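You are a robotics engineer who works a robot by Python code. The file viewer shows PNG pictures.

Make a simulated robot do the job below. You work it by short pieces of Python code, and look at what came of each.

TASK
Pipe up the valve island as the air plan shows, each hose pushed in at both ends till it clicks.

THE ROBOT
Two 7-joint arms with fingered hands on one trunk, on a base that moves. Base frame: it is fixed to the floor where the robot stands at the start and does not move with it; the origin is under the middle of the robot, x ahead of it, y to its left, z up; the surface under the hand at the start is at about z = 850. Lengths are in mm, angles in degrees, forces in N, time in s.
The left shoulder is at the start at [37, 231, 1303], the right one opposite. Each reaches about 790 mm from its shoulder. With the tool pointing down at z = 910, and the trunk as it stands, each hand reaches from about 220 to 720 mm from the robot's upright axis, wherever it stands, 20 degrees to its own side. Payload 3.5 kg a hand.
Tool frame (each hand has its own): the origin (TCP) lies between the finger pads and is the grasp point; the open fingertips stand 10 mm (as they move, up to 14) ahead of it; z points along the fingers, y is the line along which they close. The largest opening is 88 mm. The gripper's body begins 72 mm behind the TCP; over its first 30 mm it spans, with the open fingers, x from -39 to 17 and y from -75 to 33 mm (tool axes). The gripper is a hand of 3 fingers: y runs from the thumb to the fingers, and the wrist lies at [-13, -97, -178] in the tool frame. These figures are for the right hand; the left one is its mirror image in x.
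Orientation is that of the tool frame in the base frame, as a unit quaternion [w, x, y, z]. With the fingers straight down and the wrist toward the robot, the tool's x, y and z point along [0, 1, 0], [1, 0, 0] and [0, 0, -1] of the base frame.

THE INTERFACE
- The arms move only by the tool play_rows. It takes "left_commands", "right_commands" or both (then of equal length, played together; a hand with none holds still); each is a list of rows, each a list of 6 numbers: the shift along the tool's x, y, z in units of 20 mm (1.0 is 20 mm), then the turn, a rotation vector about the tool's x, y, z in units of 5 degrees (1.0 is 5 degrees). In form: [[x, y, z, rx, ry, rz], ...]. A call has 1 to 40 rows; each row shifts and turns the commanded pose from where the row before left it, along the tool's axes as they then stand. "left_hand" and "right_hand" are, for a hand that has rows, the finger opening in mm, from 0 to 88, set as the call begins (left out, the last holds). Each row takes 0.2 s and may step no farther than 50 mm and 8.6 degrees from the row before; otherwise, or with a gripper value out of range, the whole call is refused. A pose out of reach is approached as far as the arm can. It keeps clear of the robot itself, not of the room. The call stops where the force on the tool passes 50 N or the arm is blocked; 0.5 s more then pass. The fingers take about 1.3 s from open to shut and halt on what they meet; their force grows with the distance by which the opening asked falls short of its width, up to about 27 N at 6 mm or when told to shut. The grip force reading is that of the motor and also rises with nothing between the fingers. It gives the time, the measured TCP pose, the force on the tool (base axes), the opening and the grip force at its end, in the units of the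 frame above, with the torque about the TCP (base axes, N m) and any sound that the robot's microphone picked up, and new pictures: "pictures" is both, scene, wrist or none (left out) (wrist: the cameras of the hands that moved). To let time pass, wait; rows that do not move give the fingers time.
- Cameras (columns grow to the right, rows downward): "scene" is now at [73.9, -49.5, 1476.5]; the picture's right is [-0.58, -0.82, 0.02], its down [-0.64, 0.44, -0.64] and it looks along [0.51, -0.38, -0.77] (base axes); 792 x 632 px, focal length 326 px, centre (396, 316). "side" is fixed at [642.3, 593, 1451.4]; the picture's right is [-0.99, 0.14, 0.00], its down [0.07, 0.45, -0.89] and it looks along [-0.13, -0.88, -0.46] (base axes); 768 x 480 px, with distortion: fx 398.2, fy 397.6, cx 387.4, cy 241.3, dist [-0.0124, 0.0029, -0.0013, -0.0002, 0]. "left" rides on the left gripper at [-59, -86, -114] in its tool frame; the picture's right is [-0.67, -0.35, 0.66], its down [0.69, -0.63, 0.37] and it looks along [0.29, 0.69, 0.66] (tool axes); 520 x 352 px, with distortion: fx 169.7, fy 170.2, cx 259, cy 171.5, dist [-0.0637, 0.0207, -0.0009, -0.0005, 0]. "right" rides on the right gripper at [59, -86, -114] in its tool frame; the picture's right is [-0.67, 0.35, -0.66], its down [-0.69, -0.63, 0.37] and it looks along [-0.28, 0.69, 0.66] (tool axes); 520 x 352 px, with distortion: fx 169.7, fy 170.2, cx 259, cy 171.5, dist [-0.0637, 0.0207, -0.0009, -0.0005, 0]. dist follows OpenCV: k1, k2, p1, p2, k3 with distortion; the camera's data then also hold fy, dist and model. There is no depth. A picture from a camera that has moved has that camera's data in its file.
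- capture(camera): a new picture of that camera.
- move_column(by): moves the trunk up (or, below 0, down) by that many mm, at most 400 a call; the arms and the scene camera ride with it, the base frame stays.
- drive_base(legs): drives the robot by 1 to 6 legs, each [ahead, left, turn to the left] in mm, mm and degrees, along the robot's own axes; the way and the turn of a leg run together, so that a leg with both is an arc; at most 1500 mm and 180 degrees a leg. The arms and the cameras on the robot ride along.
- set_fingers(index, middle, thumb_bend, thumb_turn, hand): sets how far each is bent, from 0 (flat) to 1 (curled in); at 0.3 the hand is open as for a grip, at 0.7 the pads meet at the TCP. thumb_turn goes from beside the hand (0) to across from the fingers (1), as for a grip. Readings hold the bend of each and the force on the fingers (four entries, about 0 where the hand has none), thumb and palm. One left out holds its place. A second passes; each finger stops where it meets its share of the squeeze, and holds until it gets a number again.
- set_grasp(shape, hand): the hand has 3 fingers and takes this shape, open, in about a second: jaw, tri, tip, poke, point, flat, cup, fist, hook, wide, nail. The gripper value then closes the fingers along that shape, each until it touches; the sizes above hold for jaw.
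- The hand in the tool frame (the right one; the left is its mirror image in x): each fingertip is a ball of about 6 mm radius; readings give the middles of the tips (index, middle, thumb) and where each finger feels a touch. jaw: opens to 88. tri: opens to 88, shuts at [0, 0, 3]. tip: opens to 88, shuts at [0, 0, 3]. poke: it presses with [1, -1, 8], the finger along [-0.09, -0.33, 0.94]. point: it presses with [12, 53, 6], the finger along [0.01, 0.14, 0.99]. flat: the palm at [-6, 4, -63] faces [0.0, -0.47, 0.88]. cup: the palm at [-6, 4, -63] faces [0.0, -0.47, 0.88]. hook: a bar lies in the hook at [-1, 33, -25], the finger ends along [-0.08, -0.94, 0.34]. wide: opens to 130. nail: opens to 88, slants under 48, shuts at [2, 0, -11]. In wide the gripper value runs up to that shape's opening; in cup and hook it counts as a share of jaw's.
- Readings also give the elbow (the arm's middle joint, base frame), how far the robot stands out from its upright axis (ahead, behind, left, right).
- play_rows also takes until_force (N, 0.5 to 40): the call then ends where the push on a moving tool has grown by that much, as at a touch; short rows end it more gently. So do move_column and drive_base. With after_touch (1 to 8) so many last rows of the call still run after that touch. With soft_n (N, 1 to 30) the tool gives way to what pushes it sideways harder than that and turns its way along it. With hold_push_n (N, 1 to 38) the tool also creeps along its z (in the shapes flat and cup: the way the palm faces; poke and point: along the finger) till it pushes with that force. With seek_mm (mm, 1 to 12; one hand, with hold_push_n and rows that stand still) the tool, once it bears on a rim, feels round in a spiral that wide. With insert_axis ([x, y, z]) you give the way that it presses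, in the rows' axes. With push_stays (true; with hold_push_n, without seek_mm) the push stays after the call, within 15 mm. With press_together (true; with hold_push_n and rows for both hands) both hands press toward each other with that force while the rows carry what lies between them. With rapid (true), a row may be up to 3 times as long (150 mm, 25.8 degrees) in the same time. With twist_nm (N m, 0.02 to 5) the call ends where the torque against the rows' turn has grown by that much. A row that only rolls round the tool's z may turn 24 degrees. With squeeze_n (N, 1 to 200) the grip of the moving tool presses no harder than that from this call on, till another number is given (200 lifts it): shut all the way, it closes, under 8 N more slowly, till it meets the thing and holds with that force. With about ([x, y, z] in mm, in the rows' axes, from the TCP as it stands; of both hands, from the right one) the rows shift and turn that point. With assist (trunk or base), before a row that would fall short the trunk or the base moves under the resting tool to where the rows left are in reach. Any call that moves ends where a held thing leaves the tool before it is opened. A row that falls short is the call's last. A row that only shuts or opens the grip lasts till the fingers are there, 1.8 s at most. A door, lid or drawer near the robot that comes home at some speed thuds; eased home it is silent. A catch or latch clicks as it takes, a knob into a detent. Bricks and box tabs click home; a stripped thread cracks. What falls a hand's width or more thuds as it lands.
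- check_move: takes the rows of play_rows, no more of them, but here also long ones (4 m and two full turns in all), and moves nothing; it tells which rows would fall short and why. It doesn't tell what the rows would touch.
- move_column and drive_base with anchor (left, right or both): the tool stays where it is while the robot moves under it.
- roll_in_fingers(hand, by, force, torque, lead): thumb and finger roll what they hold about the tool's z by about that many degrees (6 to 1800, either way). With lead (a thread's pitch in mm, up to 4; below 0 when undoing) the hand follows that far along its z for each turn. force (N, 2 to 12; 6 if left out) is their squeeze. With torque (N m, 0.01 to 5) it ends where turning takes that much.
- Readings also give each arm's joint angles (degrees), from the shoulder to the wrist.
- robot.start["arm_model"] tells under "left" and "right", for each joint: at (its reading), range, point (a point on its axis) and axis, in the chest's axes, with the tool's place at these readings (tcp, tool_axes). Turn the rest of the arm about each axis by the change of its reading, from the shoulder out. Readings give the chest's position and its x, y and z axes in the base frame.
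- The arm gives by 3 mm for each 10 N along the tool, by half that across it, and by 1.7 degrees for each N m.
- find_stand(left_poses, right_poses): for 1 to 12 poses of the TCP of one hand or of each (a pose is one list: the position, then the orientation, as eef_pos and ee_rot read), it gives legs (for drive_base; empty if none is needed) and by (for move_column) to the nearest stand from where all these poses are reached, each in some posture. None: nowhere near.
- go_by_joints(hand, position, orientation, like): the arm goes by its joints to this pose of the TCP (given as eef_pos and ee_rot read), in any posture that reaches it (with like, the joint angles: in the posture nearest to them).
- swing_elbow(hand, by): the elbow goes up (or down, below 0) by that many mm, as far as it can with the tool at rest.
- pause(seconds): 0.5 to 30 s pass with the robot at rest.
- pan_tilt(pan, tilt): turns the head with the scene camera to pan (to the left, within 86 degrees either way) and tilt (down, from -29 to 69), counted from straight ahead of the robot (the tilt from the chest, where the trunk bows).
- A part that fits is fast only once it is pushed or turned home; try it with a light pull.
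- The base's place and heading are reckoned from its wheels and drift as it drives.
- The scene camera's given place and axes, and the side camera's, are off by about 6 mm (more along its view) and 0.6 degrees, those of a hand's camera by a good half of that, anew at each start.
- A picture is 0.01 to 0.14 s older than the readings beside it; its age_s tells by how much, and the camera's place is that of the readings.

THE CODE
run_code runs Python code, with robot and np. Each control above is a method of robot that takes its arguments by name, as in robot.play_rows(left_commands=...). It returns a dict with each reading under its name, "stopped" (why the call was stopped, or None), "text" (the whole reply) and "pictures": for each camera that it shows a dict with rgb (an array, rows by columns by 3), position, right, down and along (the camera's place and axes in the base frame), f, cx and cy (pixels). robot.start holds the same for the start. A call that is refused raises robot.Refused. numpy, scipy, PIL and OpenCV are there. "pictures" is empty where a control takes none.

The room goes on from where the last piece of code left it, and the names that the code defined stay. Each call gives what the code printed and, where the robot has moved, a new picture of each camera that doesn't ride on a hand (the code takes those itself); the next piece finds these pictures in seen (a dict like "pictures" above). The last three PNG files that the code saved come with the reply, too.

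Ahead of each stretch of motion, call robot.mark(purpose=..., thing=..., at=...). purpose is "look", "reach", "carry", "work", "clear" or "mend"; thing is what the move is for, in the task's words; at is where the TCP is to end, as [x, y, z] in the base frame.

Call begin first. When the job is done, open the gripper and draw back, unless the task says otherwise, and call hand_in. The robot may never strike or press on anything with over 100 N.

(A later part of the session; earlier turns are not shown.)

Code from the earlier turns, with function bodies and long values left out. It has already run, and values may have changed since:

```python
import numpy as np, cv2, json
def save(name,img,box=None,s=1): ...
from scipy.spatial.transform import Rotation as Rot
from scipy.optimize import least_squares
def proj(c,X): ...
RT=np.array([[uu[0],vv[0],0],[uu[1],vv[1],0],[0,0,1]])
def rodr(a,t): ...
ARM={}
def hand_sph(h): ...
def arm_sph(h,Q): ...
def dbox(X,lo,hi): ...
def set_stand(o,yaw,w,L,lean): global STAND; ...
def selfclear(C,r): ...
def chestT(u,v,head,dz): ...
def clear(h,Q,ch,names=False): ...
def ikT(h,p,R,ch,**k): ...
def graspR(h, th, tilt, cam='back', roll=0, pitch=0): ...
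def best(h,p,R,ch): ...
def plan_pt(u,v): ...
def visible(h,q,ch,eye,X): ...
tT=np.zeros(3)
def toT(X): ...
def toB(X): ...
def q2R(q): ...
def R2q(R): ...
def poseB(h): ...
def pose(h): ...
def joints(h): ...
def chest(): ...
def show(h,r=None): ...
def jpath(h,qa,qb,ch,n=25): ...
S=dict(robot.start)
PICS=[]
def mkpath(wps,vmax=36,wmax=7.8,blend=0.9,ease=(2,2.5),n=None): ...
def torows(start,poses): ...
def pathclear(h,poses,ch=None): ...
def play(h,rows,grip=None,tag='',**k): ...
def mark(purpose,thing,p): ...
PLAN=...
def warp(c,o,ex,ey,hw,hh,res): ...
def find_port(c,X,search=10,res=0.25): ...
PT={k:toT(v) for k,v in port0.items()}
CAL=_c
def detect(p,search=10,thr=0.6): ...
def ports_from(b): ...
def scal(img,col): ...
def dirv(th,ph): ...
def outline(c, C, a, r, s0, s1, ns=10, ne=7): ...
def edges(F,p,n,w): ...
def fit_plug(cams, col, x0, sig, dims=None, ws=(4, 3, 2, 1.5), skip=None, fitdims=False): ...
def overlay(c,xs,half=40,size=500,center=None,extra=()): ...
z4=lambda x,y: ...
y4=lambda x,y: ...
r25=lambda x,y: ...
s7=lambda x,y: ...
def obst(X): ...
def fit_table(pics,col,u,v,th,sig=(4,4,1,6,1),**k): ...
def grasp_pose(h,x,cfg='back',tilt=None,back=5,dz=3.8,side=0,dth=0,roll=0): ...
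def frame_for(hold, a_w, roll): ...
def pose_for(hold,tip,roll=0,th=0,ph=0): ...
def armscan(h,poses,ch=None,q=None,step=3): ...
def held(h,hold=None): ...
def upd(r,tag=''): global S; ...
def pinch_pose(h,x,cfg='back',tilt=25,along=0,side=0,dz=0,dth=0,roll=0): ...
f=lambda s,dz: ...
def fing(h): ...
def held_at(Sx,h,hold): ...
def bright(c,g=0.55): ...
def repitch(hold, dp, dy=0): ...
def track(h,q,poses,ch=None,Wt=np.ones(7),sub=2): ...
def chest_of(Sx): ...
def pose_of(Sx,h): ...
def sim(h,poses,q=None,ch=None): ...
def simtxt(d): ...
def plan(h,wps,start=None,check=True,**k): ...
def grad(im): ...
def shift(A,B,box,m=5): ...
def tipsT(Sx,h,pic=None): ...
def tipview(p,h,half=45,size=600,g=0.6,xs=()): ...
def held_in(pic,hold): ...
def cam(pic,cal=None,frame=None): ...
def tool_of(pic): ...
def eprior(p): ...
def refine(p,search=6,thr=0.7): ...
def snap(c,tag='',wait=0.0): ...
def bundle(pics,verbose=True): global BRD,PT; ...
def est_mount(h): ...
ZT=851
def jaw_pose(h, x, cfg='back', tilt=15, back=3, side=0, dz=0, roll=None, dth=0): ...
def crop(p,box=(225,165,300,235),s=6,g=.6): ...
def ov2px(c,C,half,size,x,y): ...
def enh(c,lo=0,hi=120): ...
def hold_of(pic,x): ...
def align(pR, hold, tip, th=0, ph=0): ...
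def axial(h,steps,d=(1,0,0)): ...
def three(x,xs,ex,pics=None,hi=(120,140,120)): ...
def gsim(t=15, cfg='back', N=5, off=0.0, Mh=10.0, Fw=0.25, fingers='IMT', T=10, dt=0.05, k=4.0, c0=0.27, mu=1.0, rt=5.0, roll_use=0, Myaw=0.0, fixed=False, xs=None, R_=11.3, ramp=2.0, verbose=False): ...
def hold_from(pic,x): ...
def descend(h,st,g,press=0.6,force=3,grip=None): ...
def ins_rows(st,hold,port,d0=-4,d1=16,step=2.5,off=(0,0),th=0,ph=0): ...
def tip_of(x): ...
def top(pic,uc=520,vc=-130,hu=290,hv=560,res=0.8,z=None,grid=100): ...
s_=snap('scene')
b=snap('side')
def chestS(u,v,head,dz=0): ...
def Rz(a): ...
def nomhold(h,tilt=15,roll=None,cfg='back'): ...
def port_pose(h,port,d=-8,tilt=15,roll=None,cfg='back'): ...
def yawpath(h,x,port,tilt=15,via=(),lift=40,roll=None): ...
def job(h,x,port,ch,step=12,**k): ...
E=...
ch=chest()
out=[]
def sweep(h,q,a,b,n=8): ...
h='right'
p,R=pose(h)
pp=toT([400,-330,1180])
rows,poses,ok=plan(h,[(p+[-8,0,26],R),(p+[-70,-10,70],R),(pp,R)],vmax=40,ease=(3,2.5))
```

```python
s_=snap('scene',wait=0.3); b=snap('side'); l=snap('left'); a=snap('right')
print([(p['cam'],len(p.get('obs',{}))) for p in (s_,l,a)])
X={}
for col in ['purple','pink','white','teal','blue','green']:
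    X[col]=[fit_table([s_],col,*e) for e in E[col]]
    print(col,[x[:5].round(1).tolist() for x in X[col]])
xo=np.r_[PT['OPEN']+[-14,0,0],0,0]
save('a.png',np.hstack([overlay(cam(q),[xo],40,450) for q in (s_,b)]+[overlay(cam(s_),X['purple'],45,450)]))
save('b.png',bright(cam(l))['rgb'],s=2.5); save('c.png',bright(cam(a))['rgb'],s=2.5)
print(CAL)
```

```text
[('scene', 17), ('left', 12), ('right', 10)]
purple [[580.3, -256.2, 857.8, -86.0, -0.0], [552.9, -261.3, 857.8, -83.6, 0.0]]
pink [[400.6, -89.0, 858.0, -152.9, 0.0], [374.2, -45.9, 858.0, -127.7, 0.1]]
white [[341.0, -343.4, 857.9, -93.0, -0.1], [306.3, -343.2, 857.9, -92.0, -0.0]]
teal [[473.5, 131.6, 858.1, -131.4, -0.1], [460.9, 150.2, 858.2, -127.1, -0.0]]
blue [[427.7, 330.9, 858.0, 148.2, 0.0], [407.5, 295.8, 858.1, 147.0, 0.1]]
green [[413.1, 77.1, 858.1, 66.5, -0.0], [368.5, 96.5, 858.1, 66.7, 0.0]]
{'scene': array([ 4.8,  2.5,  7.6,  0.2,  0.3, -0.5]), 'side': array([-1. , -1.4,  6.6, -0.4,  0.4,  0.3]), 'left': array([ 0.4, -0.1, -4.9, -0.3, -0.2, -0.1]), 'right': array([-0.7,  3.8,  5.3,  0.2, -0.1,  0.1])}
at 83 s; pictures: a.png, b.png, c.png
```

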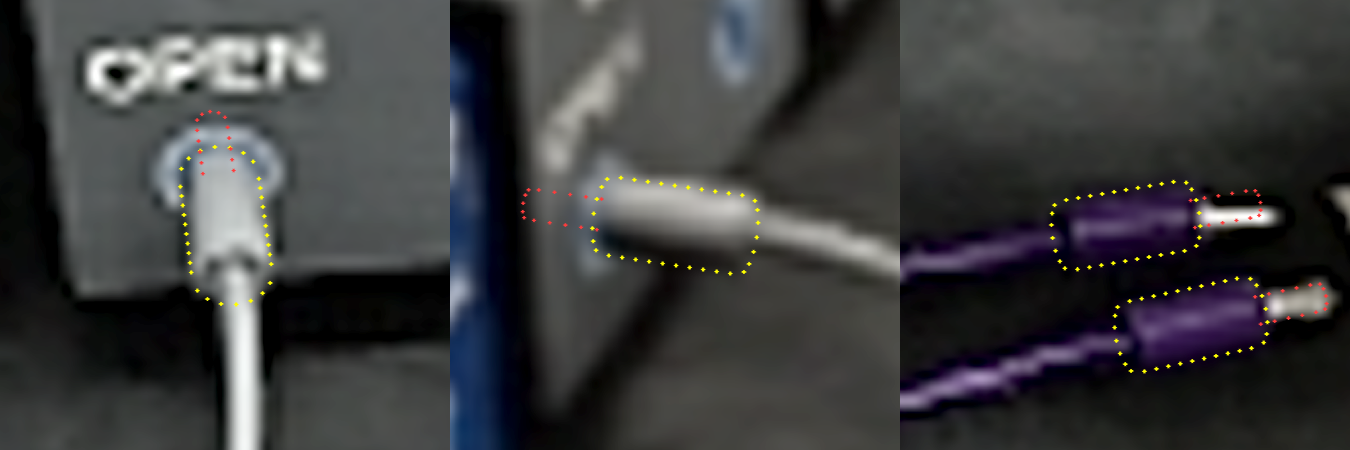

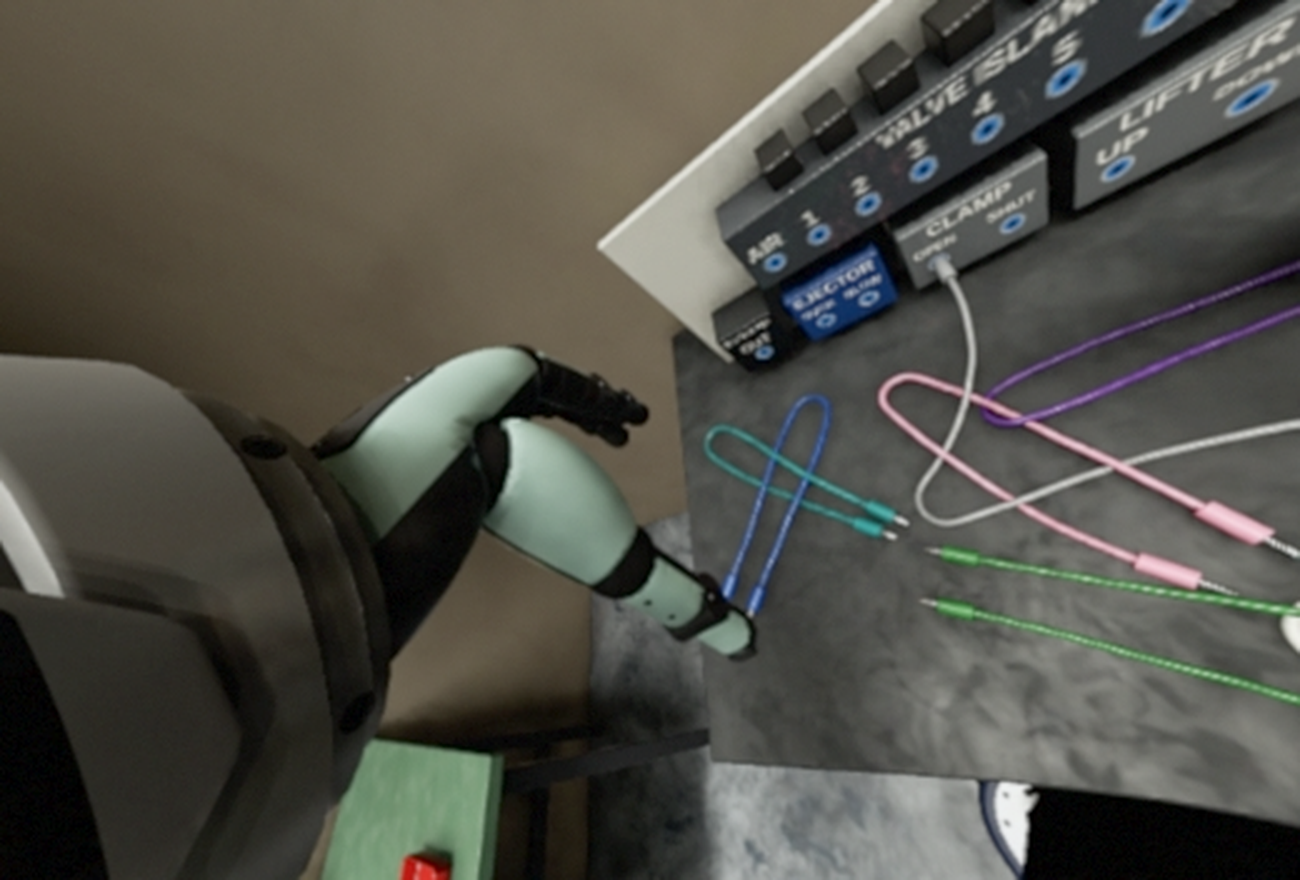

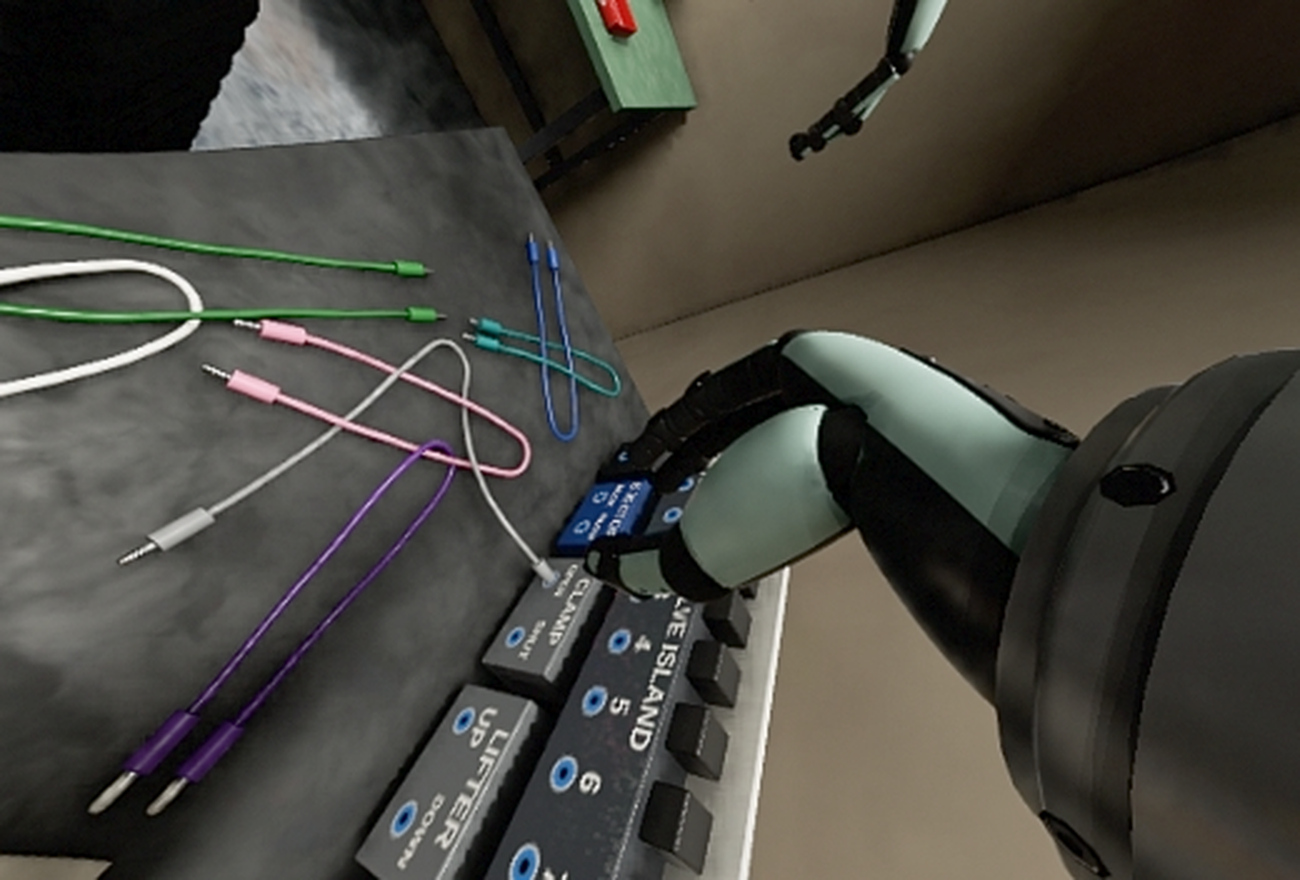

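```python
def baseT():
    x,y,hd=S['robot x, y, heading']; p=toT([x,y,0]); return p[0],p[1],hd-np.degrees(np.arctan2(RT[1,0],RT[0,0]))
def legs_to(u,v,head):
    u0,v0,h0=baseT(); d=Rz(head).T@[u-u0,v-v0,0]; return [[0,0,float(head-h0)],[float(d[0]),float(d[1]),0]]
print(baseT()); L=legs_to(3,-155,-46); print(L)
mark('reach','purple hose',[553,-261,880])
r=upd(robot.drive_base(legs=L)); print(r['stopped'],S['robot x, y, heading'],baseT())
r=upd(robot.pan_tilt(pan=38,tilt=49)); print(r['stopped'],S['head pan, tilt'])
s_=snap('scene',wait=0.3); print(len(s_['obs']))
for k in list(s_['obs'])[:20]: print(k,(np.array(s_['obs'][k])-proj(cam(s_,CAL['scene']),PT[k])[0]).round(1),end='; ')
```

```text
(np.float64(-1.1409436335212142), np.float64(-1.3777690753995786), np.float64(23.706470985095727))
[[0, 0, -69.70647098509573], [113.38312607750464, -103.73622303380796, 0]]
None [-60.9, -139.4, -70.2] (np.float64(0.550351113456756), np.float64(-152.12122505966062), np.float64(-46.393529014904274))
None [37.9, 49.0]
14
1 [ 0.8 -0.4]; 2 [ 0.8 -0.4]; 3 [ 0.8 -0.3]; 4 [ 0.8 -0.3]; 5 [ 0.8 -0.2]; 6 [ 0.8 -0.3]; 7 [ 0.7 -0.3]; 8 [ 0.7 -0.2]; SUCK [ 0.7 -0.4]; BLOW [ 0.7 -0.4]; SHUT [ 0.6 -0.3]; UP [ 0.6 -0.3]; DOWN [ 0.5 -0.2]; LEFT [ 0.5 -0.2];
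at 90 s; pictures: scene, side
```

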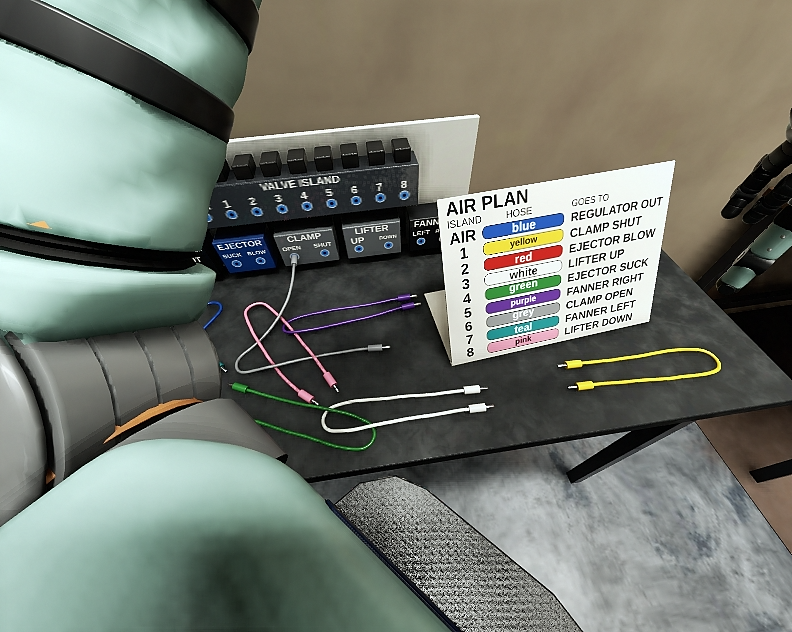

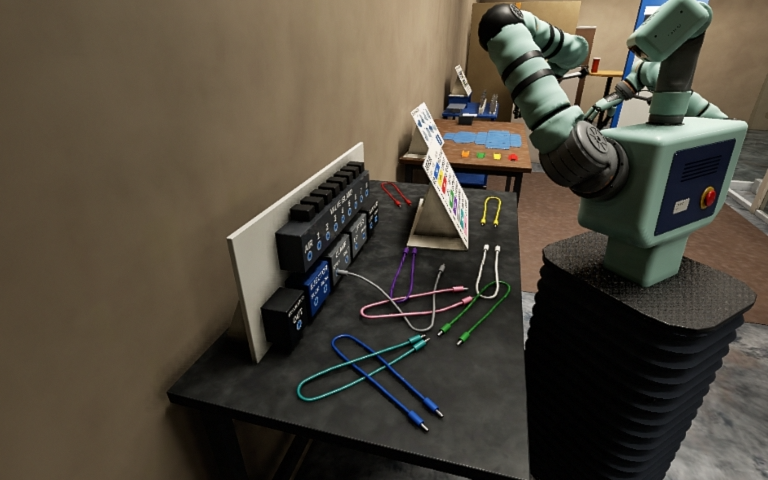

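```python
def register(pics,prior=(1.,15,15),extra=()):
    global RT,tT
    RT0,tT0=RT.copy(),tT.copy(); b0=np.array(baseT()[:2]+(0,)); B0=toB(b0)
    def fr(x):
        R_=RT0@Rz(x[0]); return R_,B0-R_@(b0+[x[1],x[2],0])
    pri=[eprior(p) for p in pics]
    def res(x):
        r=[x[:3]/prior]
        for j,p in enumerate(pics):
            e=x[3+6*j:9+6*j]; c=cam(p,CAL[p['cam']]+e,fr(x)); ks=list(p['obs'])
            r.append((proj(c,np.array([PT[k] for k in ks]))-np.array([p['obs'][k] for k in ks])).ravel()/0.12); r.append((e-pri[j][0])/pri[j][1])
            for pp,Xw,px in extra:
                if pp is p: r.append((proj(c,Xw)[0]-px)/0.35)
        return np.concatenate(r)
    s=least_squares(res,np.r_[0,0,0,np.concatenate([m for m,_ in pri])],loss='soft_l1',f_scale=2.); x=s.x
    RT,tT=fr(x)
    for j,p in enumerate(pics): p['e']=x[3+6*j:9+6*j].copy(); p['frame']=(RT.copy(),tT.copy())
    print('frame change yaw,du,dv',x[:3].round(2),'sd',np.sqrt(np.diag(np.linalg.pinv(s.jac.T@s.jac)))[:3].round(2),'e',x[3:].round(2))
s2=snap('scene'); s3=snap('scene')
ex=[]
for q in (s_,s2,s3):
    for col,i in [('pink',0),('pink',1),('white',0),('white',1),('purple',1),('green',0)]:
        x=fit_table([q],col,*X[col][i][[0,1,3]]); ex.append((q,X[col][i][:3],proj(cam(q),x[:3])[0]))
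        if q is s_: print(col,(x-X[col][i])[[0,1,3]].round(1))
register([s_,s2,s3],extra=ex); print(baseT(),chest()[0],chestS(*baseT())[0])
for col,i in [('pink',0),('pink',1),('white',0),('white',1),('purple',1),('green',0)]:
    x=fit_table([s_,s2,s3],col,*X[col][i][[0,1,3]]); print(col,(x-X[col][i])[[0,1,3]].round(1))
xp=fit_table([s_,s2,s3,a],'purple',*X['purple'][1][[0,1,3]]); print(xp, fit_table([a],'purple',*X['purple'][1][[0,1,3]]))
```

```text
pink [1.5 1.4 1.1]
pink [0.1 0.6 1.6]
white [0.4 0.2 0.2]
white [0.4 0.1 0.4]
purple [ 0.4 -1.2 -0.6]
green [-0.5  0.5 -1.5]
frame change yaw,du,dv [-0.1 -1.2  0.5] sd [0.1 0.6 0.7] e [-0.   0.1  0.1  0.   0.  -0.   0.   0.1  0.1  0.   0.  -0.   0.   0.1  0.1  0.   0.  -0. ]
(np.float64(-0.6777374936883049), np.float64(-151.29001466418796), np.float64(-46.301236821599005)) [  -2.  -150.3 1213.9] [  -5.6 -149.1 1213.6]
pink [1.2 1.2 1.6]
pink [-0.2  0.4  1.5]
white [0.3 0.1 0.4]
white [ 0.3 -0.   0.5]
purple [ 0.  -1.2 -0.5]
green [-1.   0.1 -1.5]
[ 552.7 -261.8  858.6  -83.4    0.     7.    26. ] [ 553.  -261.6  858.   -82.8   -0.     7.    26. ]
at 90 s; pictures: none, as the robot has not moved
```

```python
h='left'; ch=chest(); xp=np.array([552.8,-261.6,858,-83.2,0]); print(pose(h)[0],joints(h))
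g=jaw_pose(h,xp,'back',15); e=port_pose(h,'RIGHT',-8)
def carry_wps(g,e,pts,fr,turn):
    # pts: waypoints of the TCP; fr: share of the turn done at each
    Rg=g[1]; w=Rot.from_matrix((Rz(turn)@Rg).T@e[1]).as_rotvec()
    return [(np.array(p,float),Rz(turn*f)@Rg@Rot.from_rotvec(w*f).as_matrix()) for p,f in zip(pts,fr)]+[e]
cw=carry_wps(g,e,[g[0]+[0,3,28],[585,-262,900],[635,-300,905],[655,-360,904]],[0,.35,.85,1],83.2)
poses=mkpath([g]+cw+[(e[0]+[24,0,0],e[1])])
hs=hand_sph(h)
for p,R in poses:
    D=obst(hs[:,:3]@R.T+p); print(p.round(),{k:(round((D[k]-hs[:,3]).min()),int((D[k]-hs[:,3]).argmin())) for k in ('island','plan','ssup','low')})
Q=ikT(h,*g,ch,q1s=np.arange(-63,168,6.)); Q=Q[Q[:,5]>0]
for q in Q:
    d=sim(h,poses,q,ch); print(q.round(),simtxt(d))
```

```text
[ 258.9 -468.5 1234.7] [138.1  41.4 -92.4 106.9 123.3 -90.2 120.5]
[ 554. -257.  870.] {'island': (8, 0), 'plan': (84, 5), 'ssup': (118, 3), 'low': (42, 0)}
[ 560. -257.  888.] {'island': (7, 0), 'plan': (79, 5), 'ssup': (116, 6), 'low': (53, 9)}
[ 569. -258.  894.] {'island': (7, 0), 'plan': (79, 5), 'ssup': (111, 6), 'low': (61, 9)}
[ 577. -261.  897.] {'island': (9, 0), 'plan': (81, 5), 'ssup': (104, 6), 'low': (64, 1)}
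[ 586. -264.  900.] {'island': (11, 0), 'plan': (84, 5), 'ssup': (97, 6), 'low': (65, 1)}
[ 595. -270.  901.] {'island': (15, 0), 'plan': (88, 5), 'ssup': (88, 6), 'low': (65, 2)}
[ 605. -277.  902.] {'island': (19, 0), 'plan': (94, 5), 'ssup': (78, 6), 'low': (64, 2)}
[ 614. -284.  903.] {'island': (24, 0), 'plan': (101, 5), 'ssup': (69, 6), 'low': (63, 2)}
[ 623. -292.  904.] {'island': (30, 0), 'plan': (103, 2), 'ssup': (62, 6), 'low': (60, 3)}
[ 633. -305.  904.] {'island': (34, 0), 'plan': (91, 0), 'ssup': (54, 5), 'low': (56, 3)}
[ 646. -330.  905.] {'island': (36, 0), 'plan': (70, 0), 'ssup': (52, 5), 'low': (48, 3)}
[ 668. -358.  905.] {'island': (25, 0), 'plan': (60, 0), 'ssup': (72, 5), 'low': (31, 3)}
[ 686. -369.  906.] {'island': (9, 0), 'plan': (68, 0), 'ssup': (84, 1), 'low': (13, 4)}
[ 692. -372.  906.] {'island': (3, 0), 'plan': (72, 0), 'ssup': (87, 9), 'low': (7, 6)}
[  33.   40.   -8.   68. -147.  134.    7.] err 0.071 arm 35(row 13) hand 3 self 150 limit 0 q4min 62 q6min 83 dq 11 end [43, 25, 11, 63, -164, 84, 98]
[  39.   55.  -35.   68. -109.  109.   21.] err 0.000 arm 30(row 13) hand 3 self 216 limit 23 q4min 62 q6min 69 dq 9 end [43, 39, -13, 63, -140, 70, 113]
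[ 45.  60. -50.  68. -93. 100.  23.] err 0.000 arm 25(row 13) hand 3 self 246 limit 43 q4min 62 q6min 54 dq 12 end [49, 51, -38, 63, -117, 54, 124]
[ 51.  63. -63.  69. -82.  93.  22.] err 0.000 arm 23(row 13) hand 3 self 258 limit 36 q4min 63 q6min 39 dq 15 end [58, 58, -59, 63, -99, 42, 129]
[ 57.  65. -74.  69. -72.  88.  21.] err 0.000 arm 22(row 13) hand 3 self 261 limit 35 q4min 63 q6min 27 dq 18 end [68, 61, -80, 64, -80, 32, 129]
[ 63.  66. -85.  69. -64.  84.  19.] err 0.000 arm 22(row 13) hand 3 self 258 limit 43 q4min 63 q6min 18 dq 17 end [77, 61, -98, 64, -59, 24, 123]
[ 69.  66. -96.  69. -55.  80.  16.] err 0.000 arm 22(row 13) hand 3 self 253 limit 32 q4min 63 q6min 14 dq 13 end [84, 59, -112, 64, -37, 19, 111]
[  75.   65. -107.   69.  -46.   78.   13.] err 0.000 arm 23(row 13) hand 3 self 247 limit 24 q4min 63 q6min 12 dq 10 end [88, 57, -121, 63, -17, 18, 97]
[  81.   63. -119.   69.  -36.   76.    8.] err 0.000 arm 24(row 13) hand 3 self 242 limit 17 q4min 63 q6min 12 dq 8 end [91, 55, -129, 63, 3, 17, 83]
[  87.   59. -132.   68.  -24.   74.    2.] err 0.000 arm 24(row 13) hand 3 self 236 limit 9 q4min 63 q6min 13 dq 7 end [95, 53, -138, 63, 23, 19, 68]
[ 81.   3. 119.  69.  49. 146. -72.] err 0.000 arm -13(row 13) hand 3 self 143 limit 7 q4min 63 q6min 89 dq 15 end [78, -1, 100, 64, 125, 90, 46]
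[ 87.   8. 132.  68.  48. 131. -62.] err 0.000 arm -15(row 13) hand 3 self 157 limit 14 q4min 63 q6min 84 dq 14 end [85, 2, 115, 63, 117, 84, 41]
at 90 s; pictures: none, as the robot has not moved
```

```python
q0=joints(h); out=[]
for dp in ([-30,20,60],[-50,40,100],[-60,60,160],[-80,80,220]):
  for dy in (0,20):
    tp=(g[0]+dp,Rz(dy)@g[1]); Q=ikT(h,*tp,ch,q1s=np.arange(-63,168,5.)); Q=Q[Q[:,5]>0]
    for q in Q:
        Qp,A,B,Sf,Pp=jpath(h,q0,q,ch)
        seg=Pp[-1]-Pp[0]; t=np.clip((Pp-Pp[0])@seg/(seg@seg),0,1); dev=np.linalg.norm(Pp-Pp[0]-t[:,None]*seg,axis=1).max()
        if min(A.min(),B.min())<10: continue
        d=sim(h,mkpath([tp,(g[0]+[0,0,25],g[1]),g])+poses,q,ch)
        if d['err']<0.02 and d['marg']>20 and d['q6']>30: out.append((round(dev),dp,dy,q.round().astype(int).tolist(),round(A.min()),round(B.min()),round(Sf.min()),round(Pp[:,2].min()),simtxt(d)))
out.sort(key=lambda o:o[0])
for o in out[:25]: print(o)
```

```text
(140, [-50, 40, 100], 20, [22, 76, -22, 104, -88, 85, 62], 67, 14, 103, 961, 'err 0.000 arm 27(row 19) hand 3 self 238 limit 38 q4min 62 q6min 59 dq 11 end [47, 48, -30, 63, -124, 59, 122]')
(145, [-50, 40, 100], 20, [17, 63, -7, 104, -107, 102, 60], 59, 18, 103, 961, 'err 0.000 arm 30(row 19) hand 3 self 212 limit 21 q4min 62 q6min 71 dq 11 end [43, 38, -10, 63, -142, 71, 112]')
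(145, [-60, 60, 160], 20, [17, 82, -10, 110, -85, 90, 64], 106, 53, 103, 1021, 'err 0.000 arm 27(row 21) hand 3 self 234 limit 35 q4min 62 q6min 61 dq 11 end [46, 46, -26, 63, -127, 61, 120]')
(146, [-60, 60, 160], 0, [32, 82, -26, 103, -87, 105, 41], 101, 43, 103, 1021, 'err 0.000 arm 27(row 21) hand 3 self 235 limit 36 q4min 62 q6min 60 dq 11 end [46, 46, -27, 63, -127, 61, 120]')
(146, [-60, 60, 160], 0, [37, 86, -34, 103, -81, 100, 40], 104, 40, 103, 1021, 'err 0.000 arm 26(row 21) hand 3 self 245 limit 41 q4min 62 q6min 54 dq 12 end [49, 51, -37, 63, -118, 55, 124]')
(146, [-60, 60, 160], 0, [42, 88, -42, 104, -76, 97, 39], 107, 38, 103, 1021, 'err 0.000 arm 24(row 21) hand 3 self 252 limit 40 q4min 63 q6min 48 dq 13 end [52, 54, -46, 63, -110, 49, 127]')
(147, [-60, 60, 160], 0, [47, 90, -49, 104, -73, 94, 38], 109, 37, 103, 1021, 'err 0.000 arm 24(row 21) hand 3 self 256 limit 37 q4min 63 q6min 42 dq 15 end [56, 57, -55, 63, -103, 45, 129]')
(149, [-60, 60, 160], 0, [52, 91, -55, 104, -70, 92, 38], 110, 35, 103, 1021, 'err 0.000 arm 23(row 21) hand 3 self 256 limit 35 q4min 63 q6min 36 dq 16 end [60, 58, -64, 63, -95, 40, 130]')
(149, [-80, 80, 220], 0, [62, 101, -61, 111, -64, 94, 38], 159, 81, 103, 1081, 'err 0.000 arm 22(row 23) hand 3 self 236 limit 33 q4min 63 q6min 30 dq 17 end [65, 60, -75, 64, -85, 34, 130]')
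(150, [-60, 60, 160], 0, [57, 92, -62, 104, -68, 90, 37], 111, 34, 103, 1021, 'err 0.000 arm 22(row 21) hand 3 self 256 limit 35 q4min 63 q6min 31 dq 17 end [64, 60, -72, 64, -87, 35, 130]')
(150, [-80, 80, 220], 0, [57, 101, -55, 111, -65, 95, 39], 157, 81, 103, 1081, 'err 0.000 arm 23(row 23) hand 3 self 236 limit 33 q4min 63 q6min 34 dq 16 end [62, 59, -68, 64, -92, 38, 130]')
(151, [-80, 80, 220], 0, [52, 100, -49, 111, -66, 96, 39], 155, 82, 103, 1081, 'err 0.000 arm 23(row 23) hand 3 self 236 limit 34 q4min 63 q6min 39 dq 15 end [58, 58, -60, 63, -98, 42, 129]')
(152, [-60, 60, 160], 0, [27, 74, -14, 103, -98, 115, 40], 97, 46, 103, 1021, 'err 0.000 arm 30(row 21) hand 3 self 215 limit 23 q4min 62 q6min 69 dq 9 end [43, 39, -12, 63, -140, 70, 113]')
(152, [-80, 80, 220], 0, [47, 99, -43, 110, -67, 97, 40], 153, 83, 103, 1081, 'err 0.000 arm 24(row 23) hand 3 self 236 limit 34 q4min 63 q6min 43 dq 14 end [55, 56, -53, 63, -104, 46, 128]')
(153, [-80, 80, 220], 0, [42, 98, -37, 110, -69, 99, 41], 151, 84, 103, 1081, 'err 0.000 arm 24(row 23) hand 3 self 236 limit 34 q4min 63 q6min 48 dq 13 end [52, 54, -46, 63, -110, 50, 127]')
(154, [-60, 60, 160], 20, [22, 90, -21, 110, -75, 81, 63], 111, 45, 103, 1021, 'err 0.000 arm 26(row 21) hand 3 self 244 limit 34 q4min 62 q6min 54 dq 12 end [49, 50, -36, 63, -118, 55, 124]')
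(154, [-80, 80, 220], 0, [37, 96, -30, 110, -72, 101, 42], 149, 86, 103, 1081, 'err 0.000 arm 25(row 23) hand 3 self 236 limit 34 q4min 63 q6min 53 dq 12 end [50, 52, -39, 63, -116, 54, 125]')
(155, [-80, 80, 220], 0, [32, 93, -23, 110, -76, 104, 43], 147, 88, 103, 1081, 'err 0.000 arm 26(row 23) hand 3 self 236 limit 35 q4min 62 q6min 57 dq 11 end [47, 49, -32, 63, -122, 58, 122]')
(156, [-80, 80, 220], 0, [27, 87, -13, 109, -83, 110, 44], 143, 92, 103, 1081, 'err 0.000 arm 28(row 23) hand 3 self 230 limit 32 q4min 62 q6min 63 dq 10 end [45, 44, -23, 63, -131, 64, 118]')
(159, [-60, 60, 160], 20, [27, 93, -29, 111, -69, 77, 61], 114, 42, 103, 1021, 'err 0.000 arm 25(row 21) hand 3 self 250 limit 34 q4min 63 q6min 50 dq 13 end [51, 53, -43, 63, -113, 51, 126]')
(160, [-60, 60, 160], 20, [32, 96, -36, 111, -66, 75, 60], 116, 39, 103, 1021, 'err 0.000 arm 24(row 21) hand 3 self 254 limit 34 q4min 63 q6min 46 dq 14 end [53, 55, -49, 63, -108, 48, 128]')
(161, [-60, 60, 160], 20, [37, 97, -42, 111, -64, 73, 59], 118, 38, 103, 1021, 'err 0.000 arm 24(row 21) hand 3 self 257 limit 34 q4min 63 q6min 42 dq 15 end [56, 57, -55, 63, -102, 44, 129]')
(161, [-60, 60, 160], 20, [42, 98, -48, 112, -62, 71, 58], 120, 36, 103, 1021, 'err 0.000 arm 23(row 21) hand 3 self 258 limit 33 q4min 63 q6min 38 dq 16 end [59, 58, -62, 63, -97, 41, 130]')
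(161, [-60, 60, 160], 20, [47, 99, -54, 112, -60, 70, 57], 121, 35, 103, 1021, 'err 0.000 arm 23(row 21) hand 3 self 258 limit 33 q4min 63 q6min 34 dq 16 end [62, 59, -68, 64, -91, 38, 130]')
(161, [-60, 60, 160], 20, [52, 100, -60, 112, -59, 69, 57], 123, 34, 103, 1021, 'err 0.000 arm 22(row 21) hand 3 self 258 limit 33 q4min 63 q6min 30 dq 17 end [65, 60, -75, 64, -85, 34, 130]')
at 90 s; pictures: none, as the robot has not moved
```

```python
def goj(h,tp,like):
    r=upd(robot.go_by_joints(hand=h,position=[float(x) for x in toB(tp[0])],orientation=R2q(RT@tp[1]),like=[float(x) for x in like])); show(h,r); return r
tp=(g[0]+[-65,65,170],Rz(20)@g[1]); Q=ikT(h,*tp,ch,q1s=[23.]); q=Q[Q[:,5]>0]; q=q[np.abs(q[:,2]).argmin()]; print(q.round())
Qp,A,B,Sf,Pp=jpath(h,joints(h),q,ch); print(A.min(),B.min(),Sf.min())
mark('reach','purple hose',g[0])
r=goj(h,tp,q)
l=snap('left',wait=0.3); print(list(l['obs']))
save('a.png',bright(cam(l))['rgb'],s=2.5)
```

```text
[ 23.  94. -23. 112. -69.  78.  62.]
120.025723413982 51.53306493666269 103.04586243589756
left T [ 486.8 -193.  1031.8] q [ 23.  95. -24. 112. -68.  78.  62.] elbow [ 457.  148. 1241.] F [-0.  -1.  -0.1] w 87.8 gf 0.0 t 94.3
[]
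at 94 s; pictures: scene, side, a.png
```

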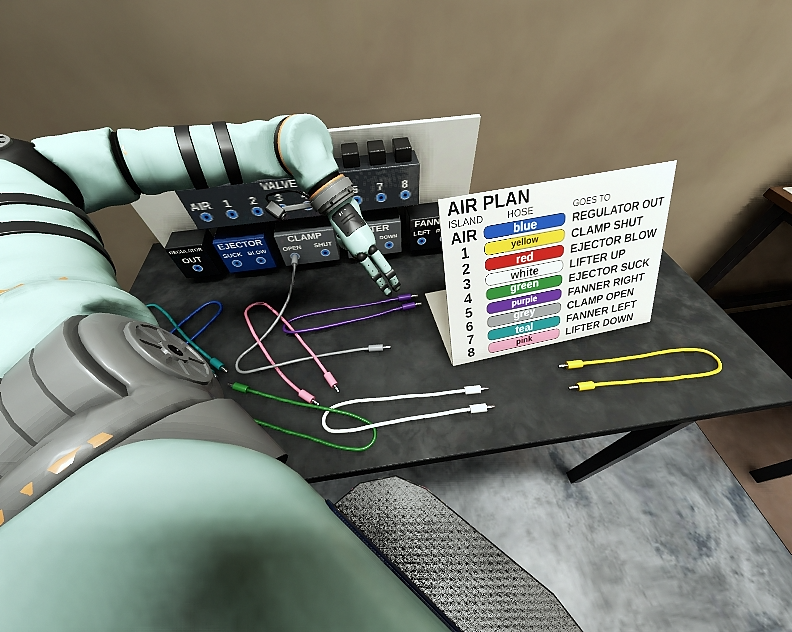

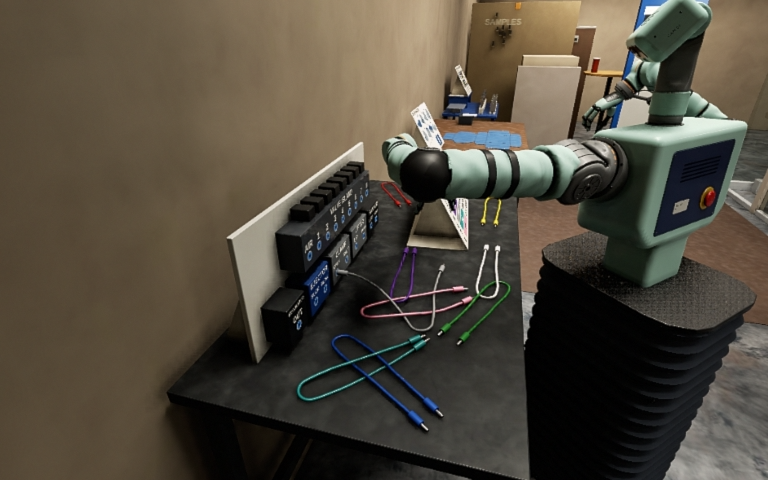

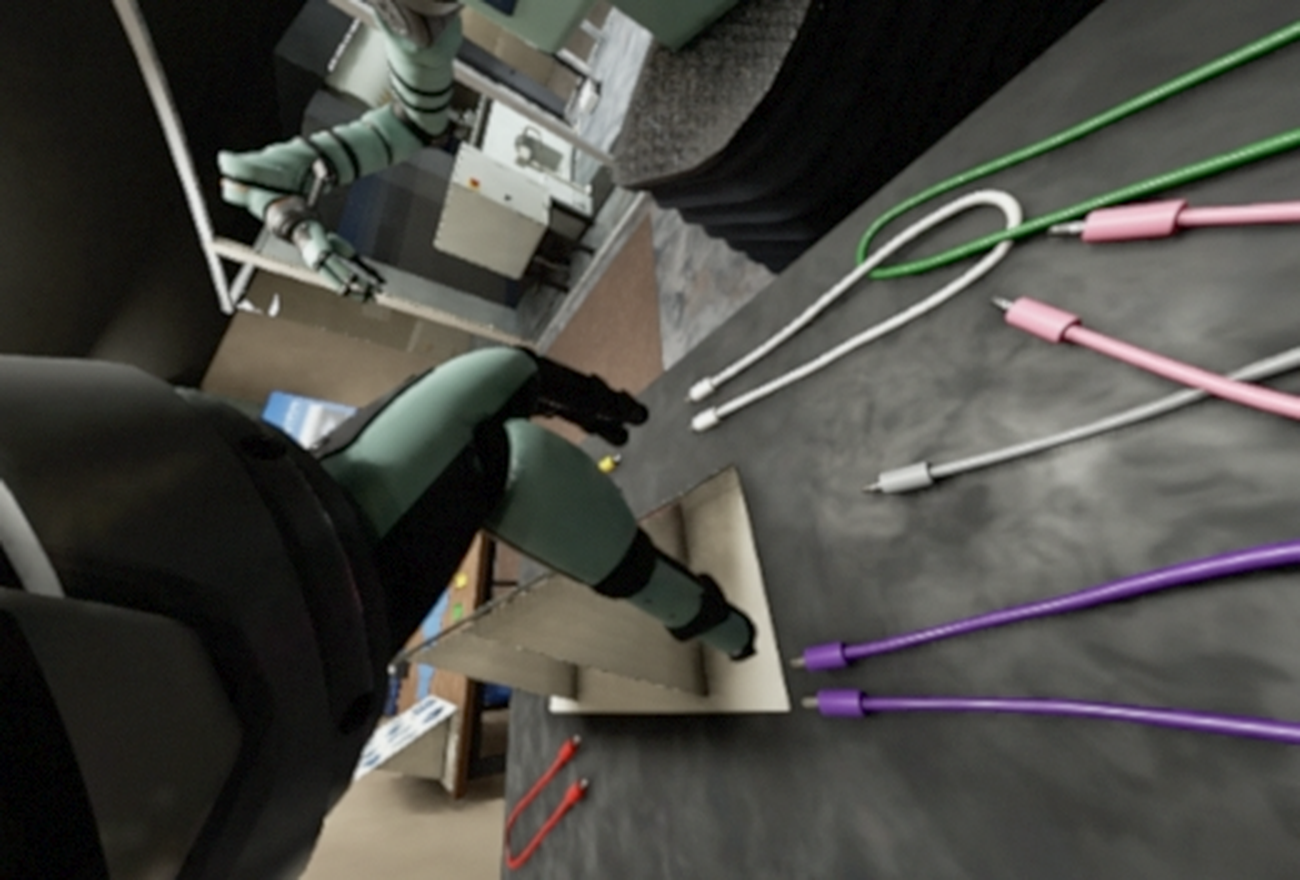

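```python
est_mount('left')
s_=snap('scene'); s2=snap('scene')
pre_=[p for p in PICS if p['cam']=='right'][-1]
K={}
for nm,col,e0 in [('pu0','purple',(580,-256,-86)),('pu1','purple',(553,-261,-83)),('gr','grey',(458,-181,-93)),('pk0','pink',(401,-89,-153)),('pk1','pink',(374,-46,-128)),('w0','white',(341,-343,-93)),('w1','white',(306,-343,-92))]:
    ps=[s_,s2]+([pre_] if col!='white' else [])
    x=fit_plug([cam(p) for p in ps],col,[e0[0],e0[1],ZT+7,e0[2],0],(4,4,3,6,3)); xl=fit_plug([cam(l)],col,x[:5],(4,4,.1,6,.1)); K[nm]=(x,proj(cam(l),xl[:3])[0]); print(nm,x[:5].round(1),(xl-x)[:4].round(1))
lp=[p for p in PICS if p['cam']=='left' and p.get('obs')]; print(len(lp))
lp=[lp[0],lp[-1]]
def resL(x):
    r=[x[:6]/[2,2,3,.25,.25,.25]]
    for j,p in enumerate(lp+[l]):
        m,sg=eprior(p); e=x[6+6*j:12+6*j]; c=cam(p,x[:6]+e); r.append((e-m)/sg)
        if p is l:
            for nm,(xx,px) in K.items(): r.append((proj(c,xx[:3])[0]-px)/(0.8*170/np.linalg.norm(xx[:3]-c['position'])+.1))
        else:
            ks=list(p['obs']); r.append((proj(c,np.array([PT[k] for k in ks]))-np.array([p['obs'][k] for k in ks])).ravel()/0.12)
    return np.concatenate(r)
s=least_squares(resL,np.r_[CAL['left'],np.zeros(18)],loss='soft_l1',f_scale=2.); print(CAL['left'],s.x[:6].round(2),np.sqrt(np.diag(np.linalg.pinv(s.jac.T@s.jac)))[:6].round(2),s.x[-6:].round(2))
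CAL['left']=s.x[:6].copy(); l['e']=s.x[-6:].copy()
save('a.png',np.hstack([tipview(l,'left',70,650),overlay(cam(l),[K['pu0'][0],K['pu1'][0]],45,650)]))
```

```text
left [ -58.2  -85.8 -114. ] [0.4 0.9 0.8]
pu0 [ 578.  -257.2  859.4  -87.8   -0.2] [-0.8  2.   0.   0.3]
pu1 [ 552.8 -261.8  858.4  -83.1    0.1] [-1.4  1.7  0.  -0.9]
gr [ 457.  -179.5  859.6  -95.7    1.7] [-1.3  1.1 -0.  -0.1]
pk0 [ 399.2  -88.9  861.  -150.4    0.6] [ 0.9 -0.8  0.  -0.3]
pk1 [ 371.7  -46.6  862.6 -121.8  -20.4] [ 1.1  0.2  0.  -8.6]
w0 [ 341.4 -342.8  857.8  -92.8   -0.5] [-2.6 -0.8  0.  -1.1]
w1 [ 306.7 -342.8  857.2  -91.9    0. ] [-3.6 -0.2  0.   1.8]
2
[ 0.4 -0.1 -4.9 -0.3 -0.2 -0.1] [-0.2 -1.4 -4.6 -0.4 -0.2 -0. ] [0.5 0.7 0.5 0.1 0.1 0.1] [-0.1  0.3 -0.6 -0.1  0.   0. ]
at 94 s; pictures: a.png
```

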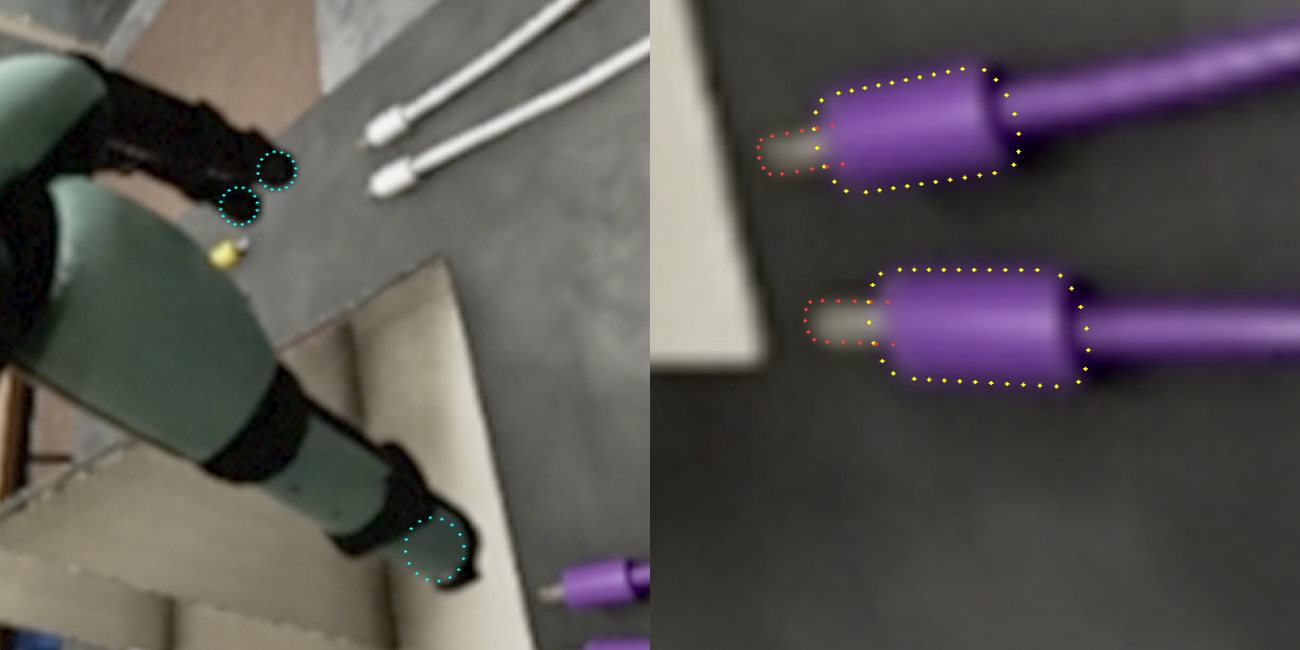

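```python
xp=np.array([552.8,-261.8,858,-83.1,0]); g=jaw_pose(h,xp,'back',15,side=-4.9)
rows,poses,ok=plan(h,[(g[0]+[-12,10,62],g[1]),(g[0]+[0,0,22],g[1])],start=tool_of(l),vmax=32,ease=(2,3.5))
if ok:
    r=play(h,rows,grip=23,squeeze_n=5)
    l=snap('left',wait=0.3); s_=snap('scene')
    x1=fit_table([l],'purple',*xp[[0,1,3]]); x0=fit_table([l],'purple',578,-257.2,-87.8); print(x1,x0); T_,p_,R_=tipsT(S,h,l); print(T_,p_,g[0])
    save('a.png',np.hstack([tipview(l,h,45,650,xs=[x0,x1]),tipview(s_,h,45,650,xs=[x0,x1])]))
```

```text
9 rows; every row is in reach | err 0.000 arm 33(row 8) hand 13 self 256 limit 32 q4min 72 q6min 79 dq 6 end [46, 63, -50, 73, -92, 99, 26] (14, 'island', 0)
left T [ 547.8 -258.5  882.4] q [ 46.  63. -50.  73. -92.  99.  26.] elbow [ 493.   23. 1129.] F [-0.4 -0.6  0.3] w 23.6 gf 0.1 t 96.5
   {"left joints allow a turn about the tool's z of": [170.0, -80.0]}
[ 549.9 -265.9  856.7  -74.    -0.     7.    26. ] [ 575.6 -257.7  855.3  -91.7    0.     7.    26. ]
[[ 530.1 -256.4  878.7]
 [ 531.5 -269.7  882.2]
 [ 564.7 -257.   879.9]] [ 547.2 -258.   882.4] [ 547.6 -258.6  861.5]
at 97 s; pictures: scene, side, a.png
```

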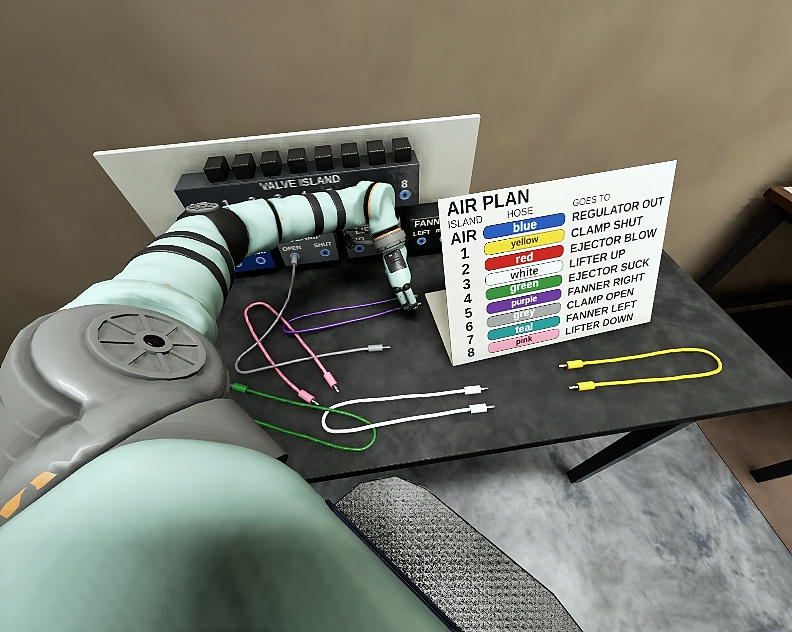

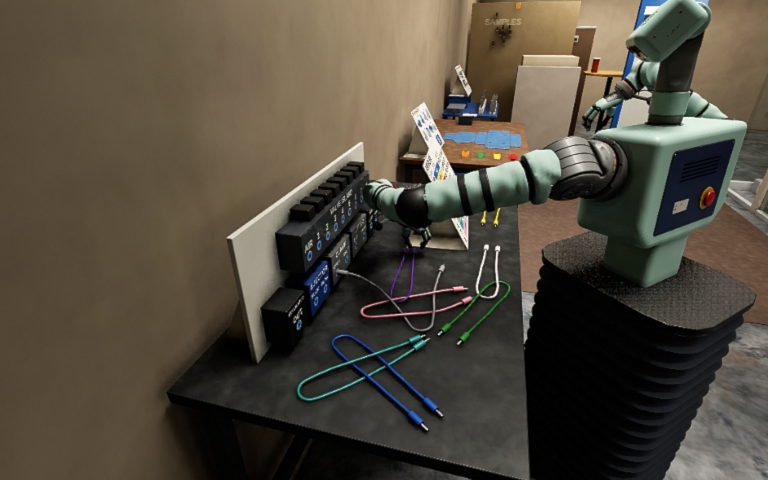

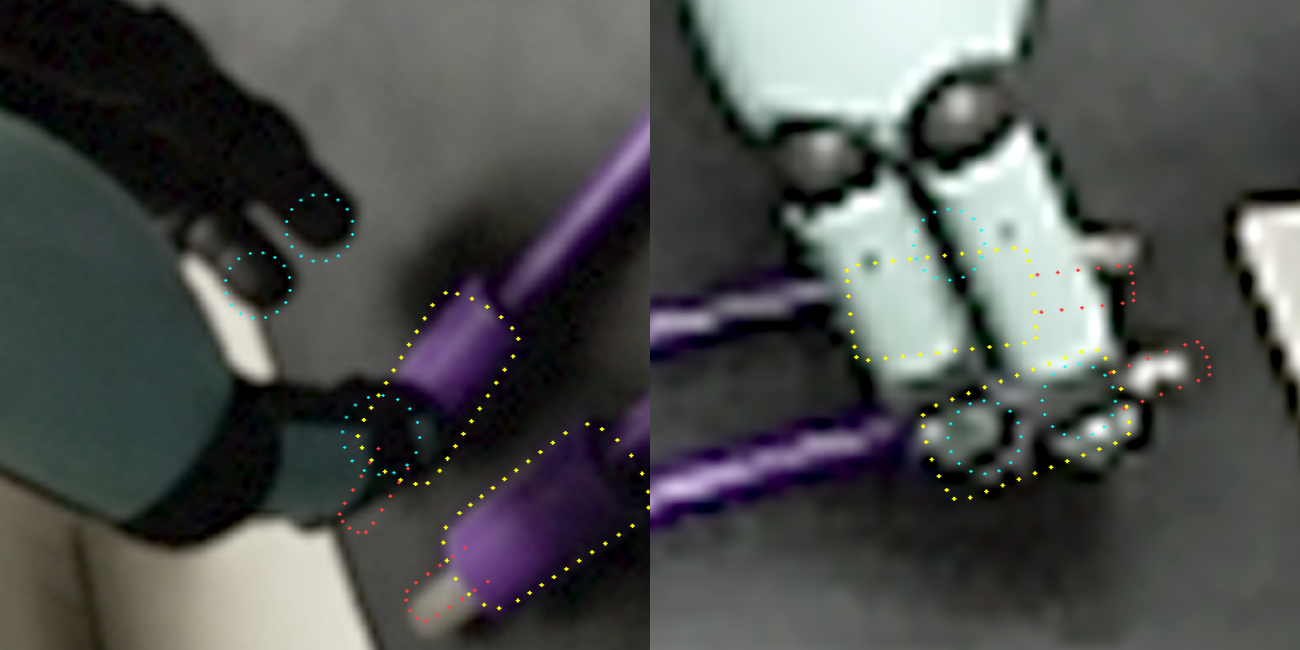

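```python
xa=K['pu0'][0].copy(); xb=K['pu1'][0].copy(); xa[2]=xb[2]=858
l2=snap('left')
rp=[p for p in PICS if p['cam']=='right' and abs(p['S']['right_gripper_width']-23)<3][-1]
RT_s,tT_s=RT,tT
save('a.png',np.hstack([tipview(l,h,60,650,xs=[xa,xb]),tipview(l2,h,60,650,xs=[xa,xb])]))
save('b.png',tipview(rp,'right',45,650))
print(l['e'],l2['e'],S['left_fingertips'],rp['S']['right_fingertips'])
```

```text
[ 0.1  0.7 -0.1 -0.  -0.1  0. ] [ 0.1  0.7 -0.1 -0.  -0.1  0. ] [[-4.6, 16.5, 3.4], [9.2, 16.9, 3.5], [0.7, -17.6, 1.8]] [[5.2, 17.4, 4.2], [-9.0, 18.1, 4.6], [0.1, -17.3, 2.4]]
at 97 s; pictures: a.png, b.png
```

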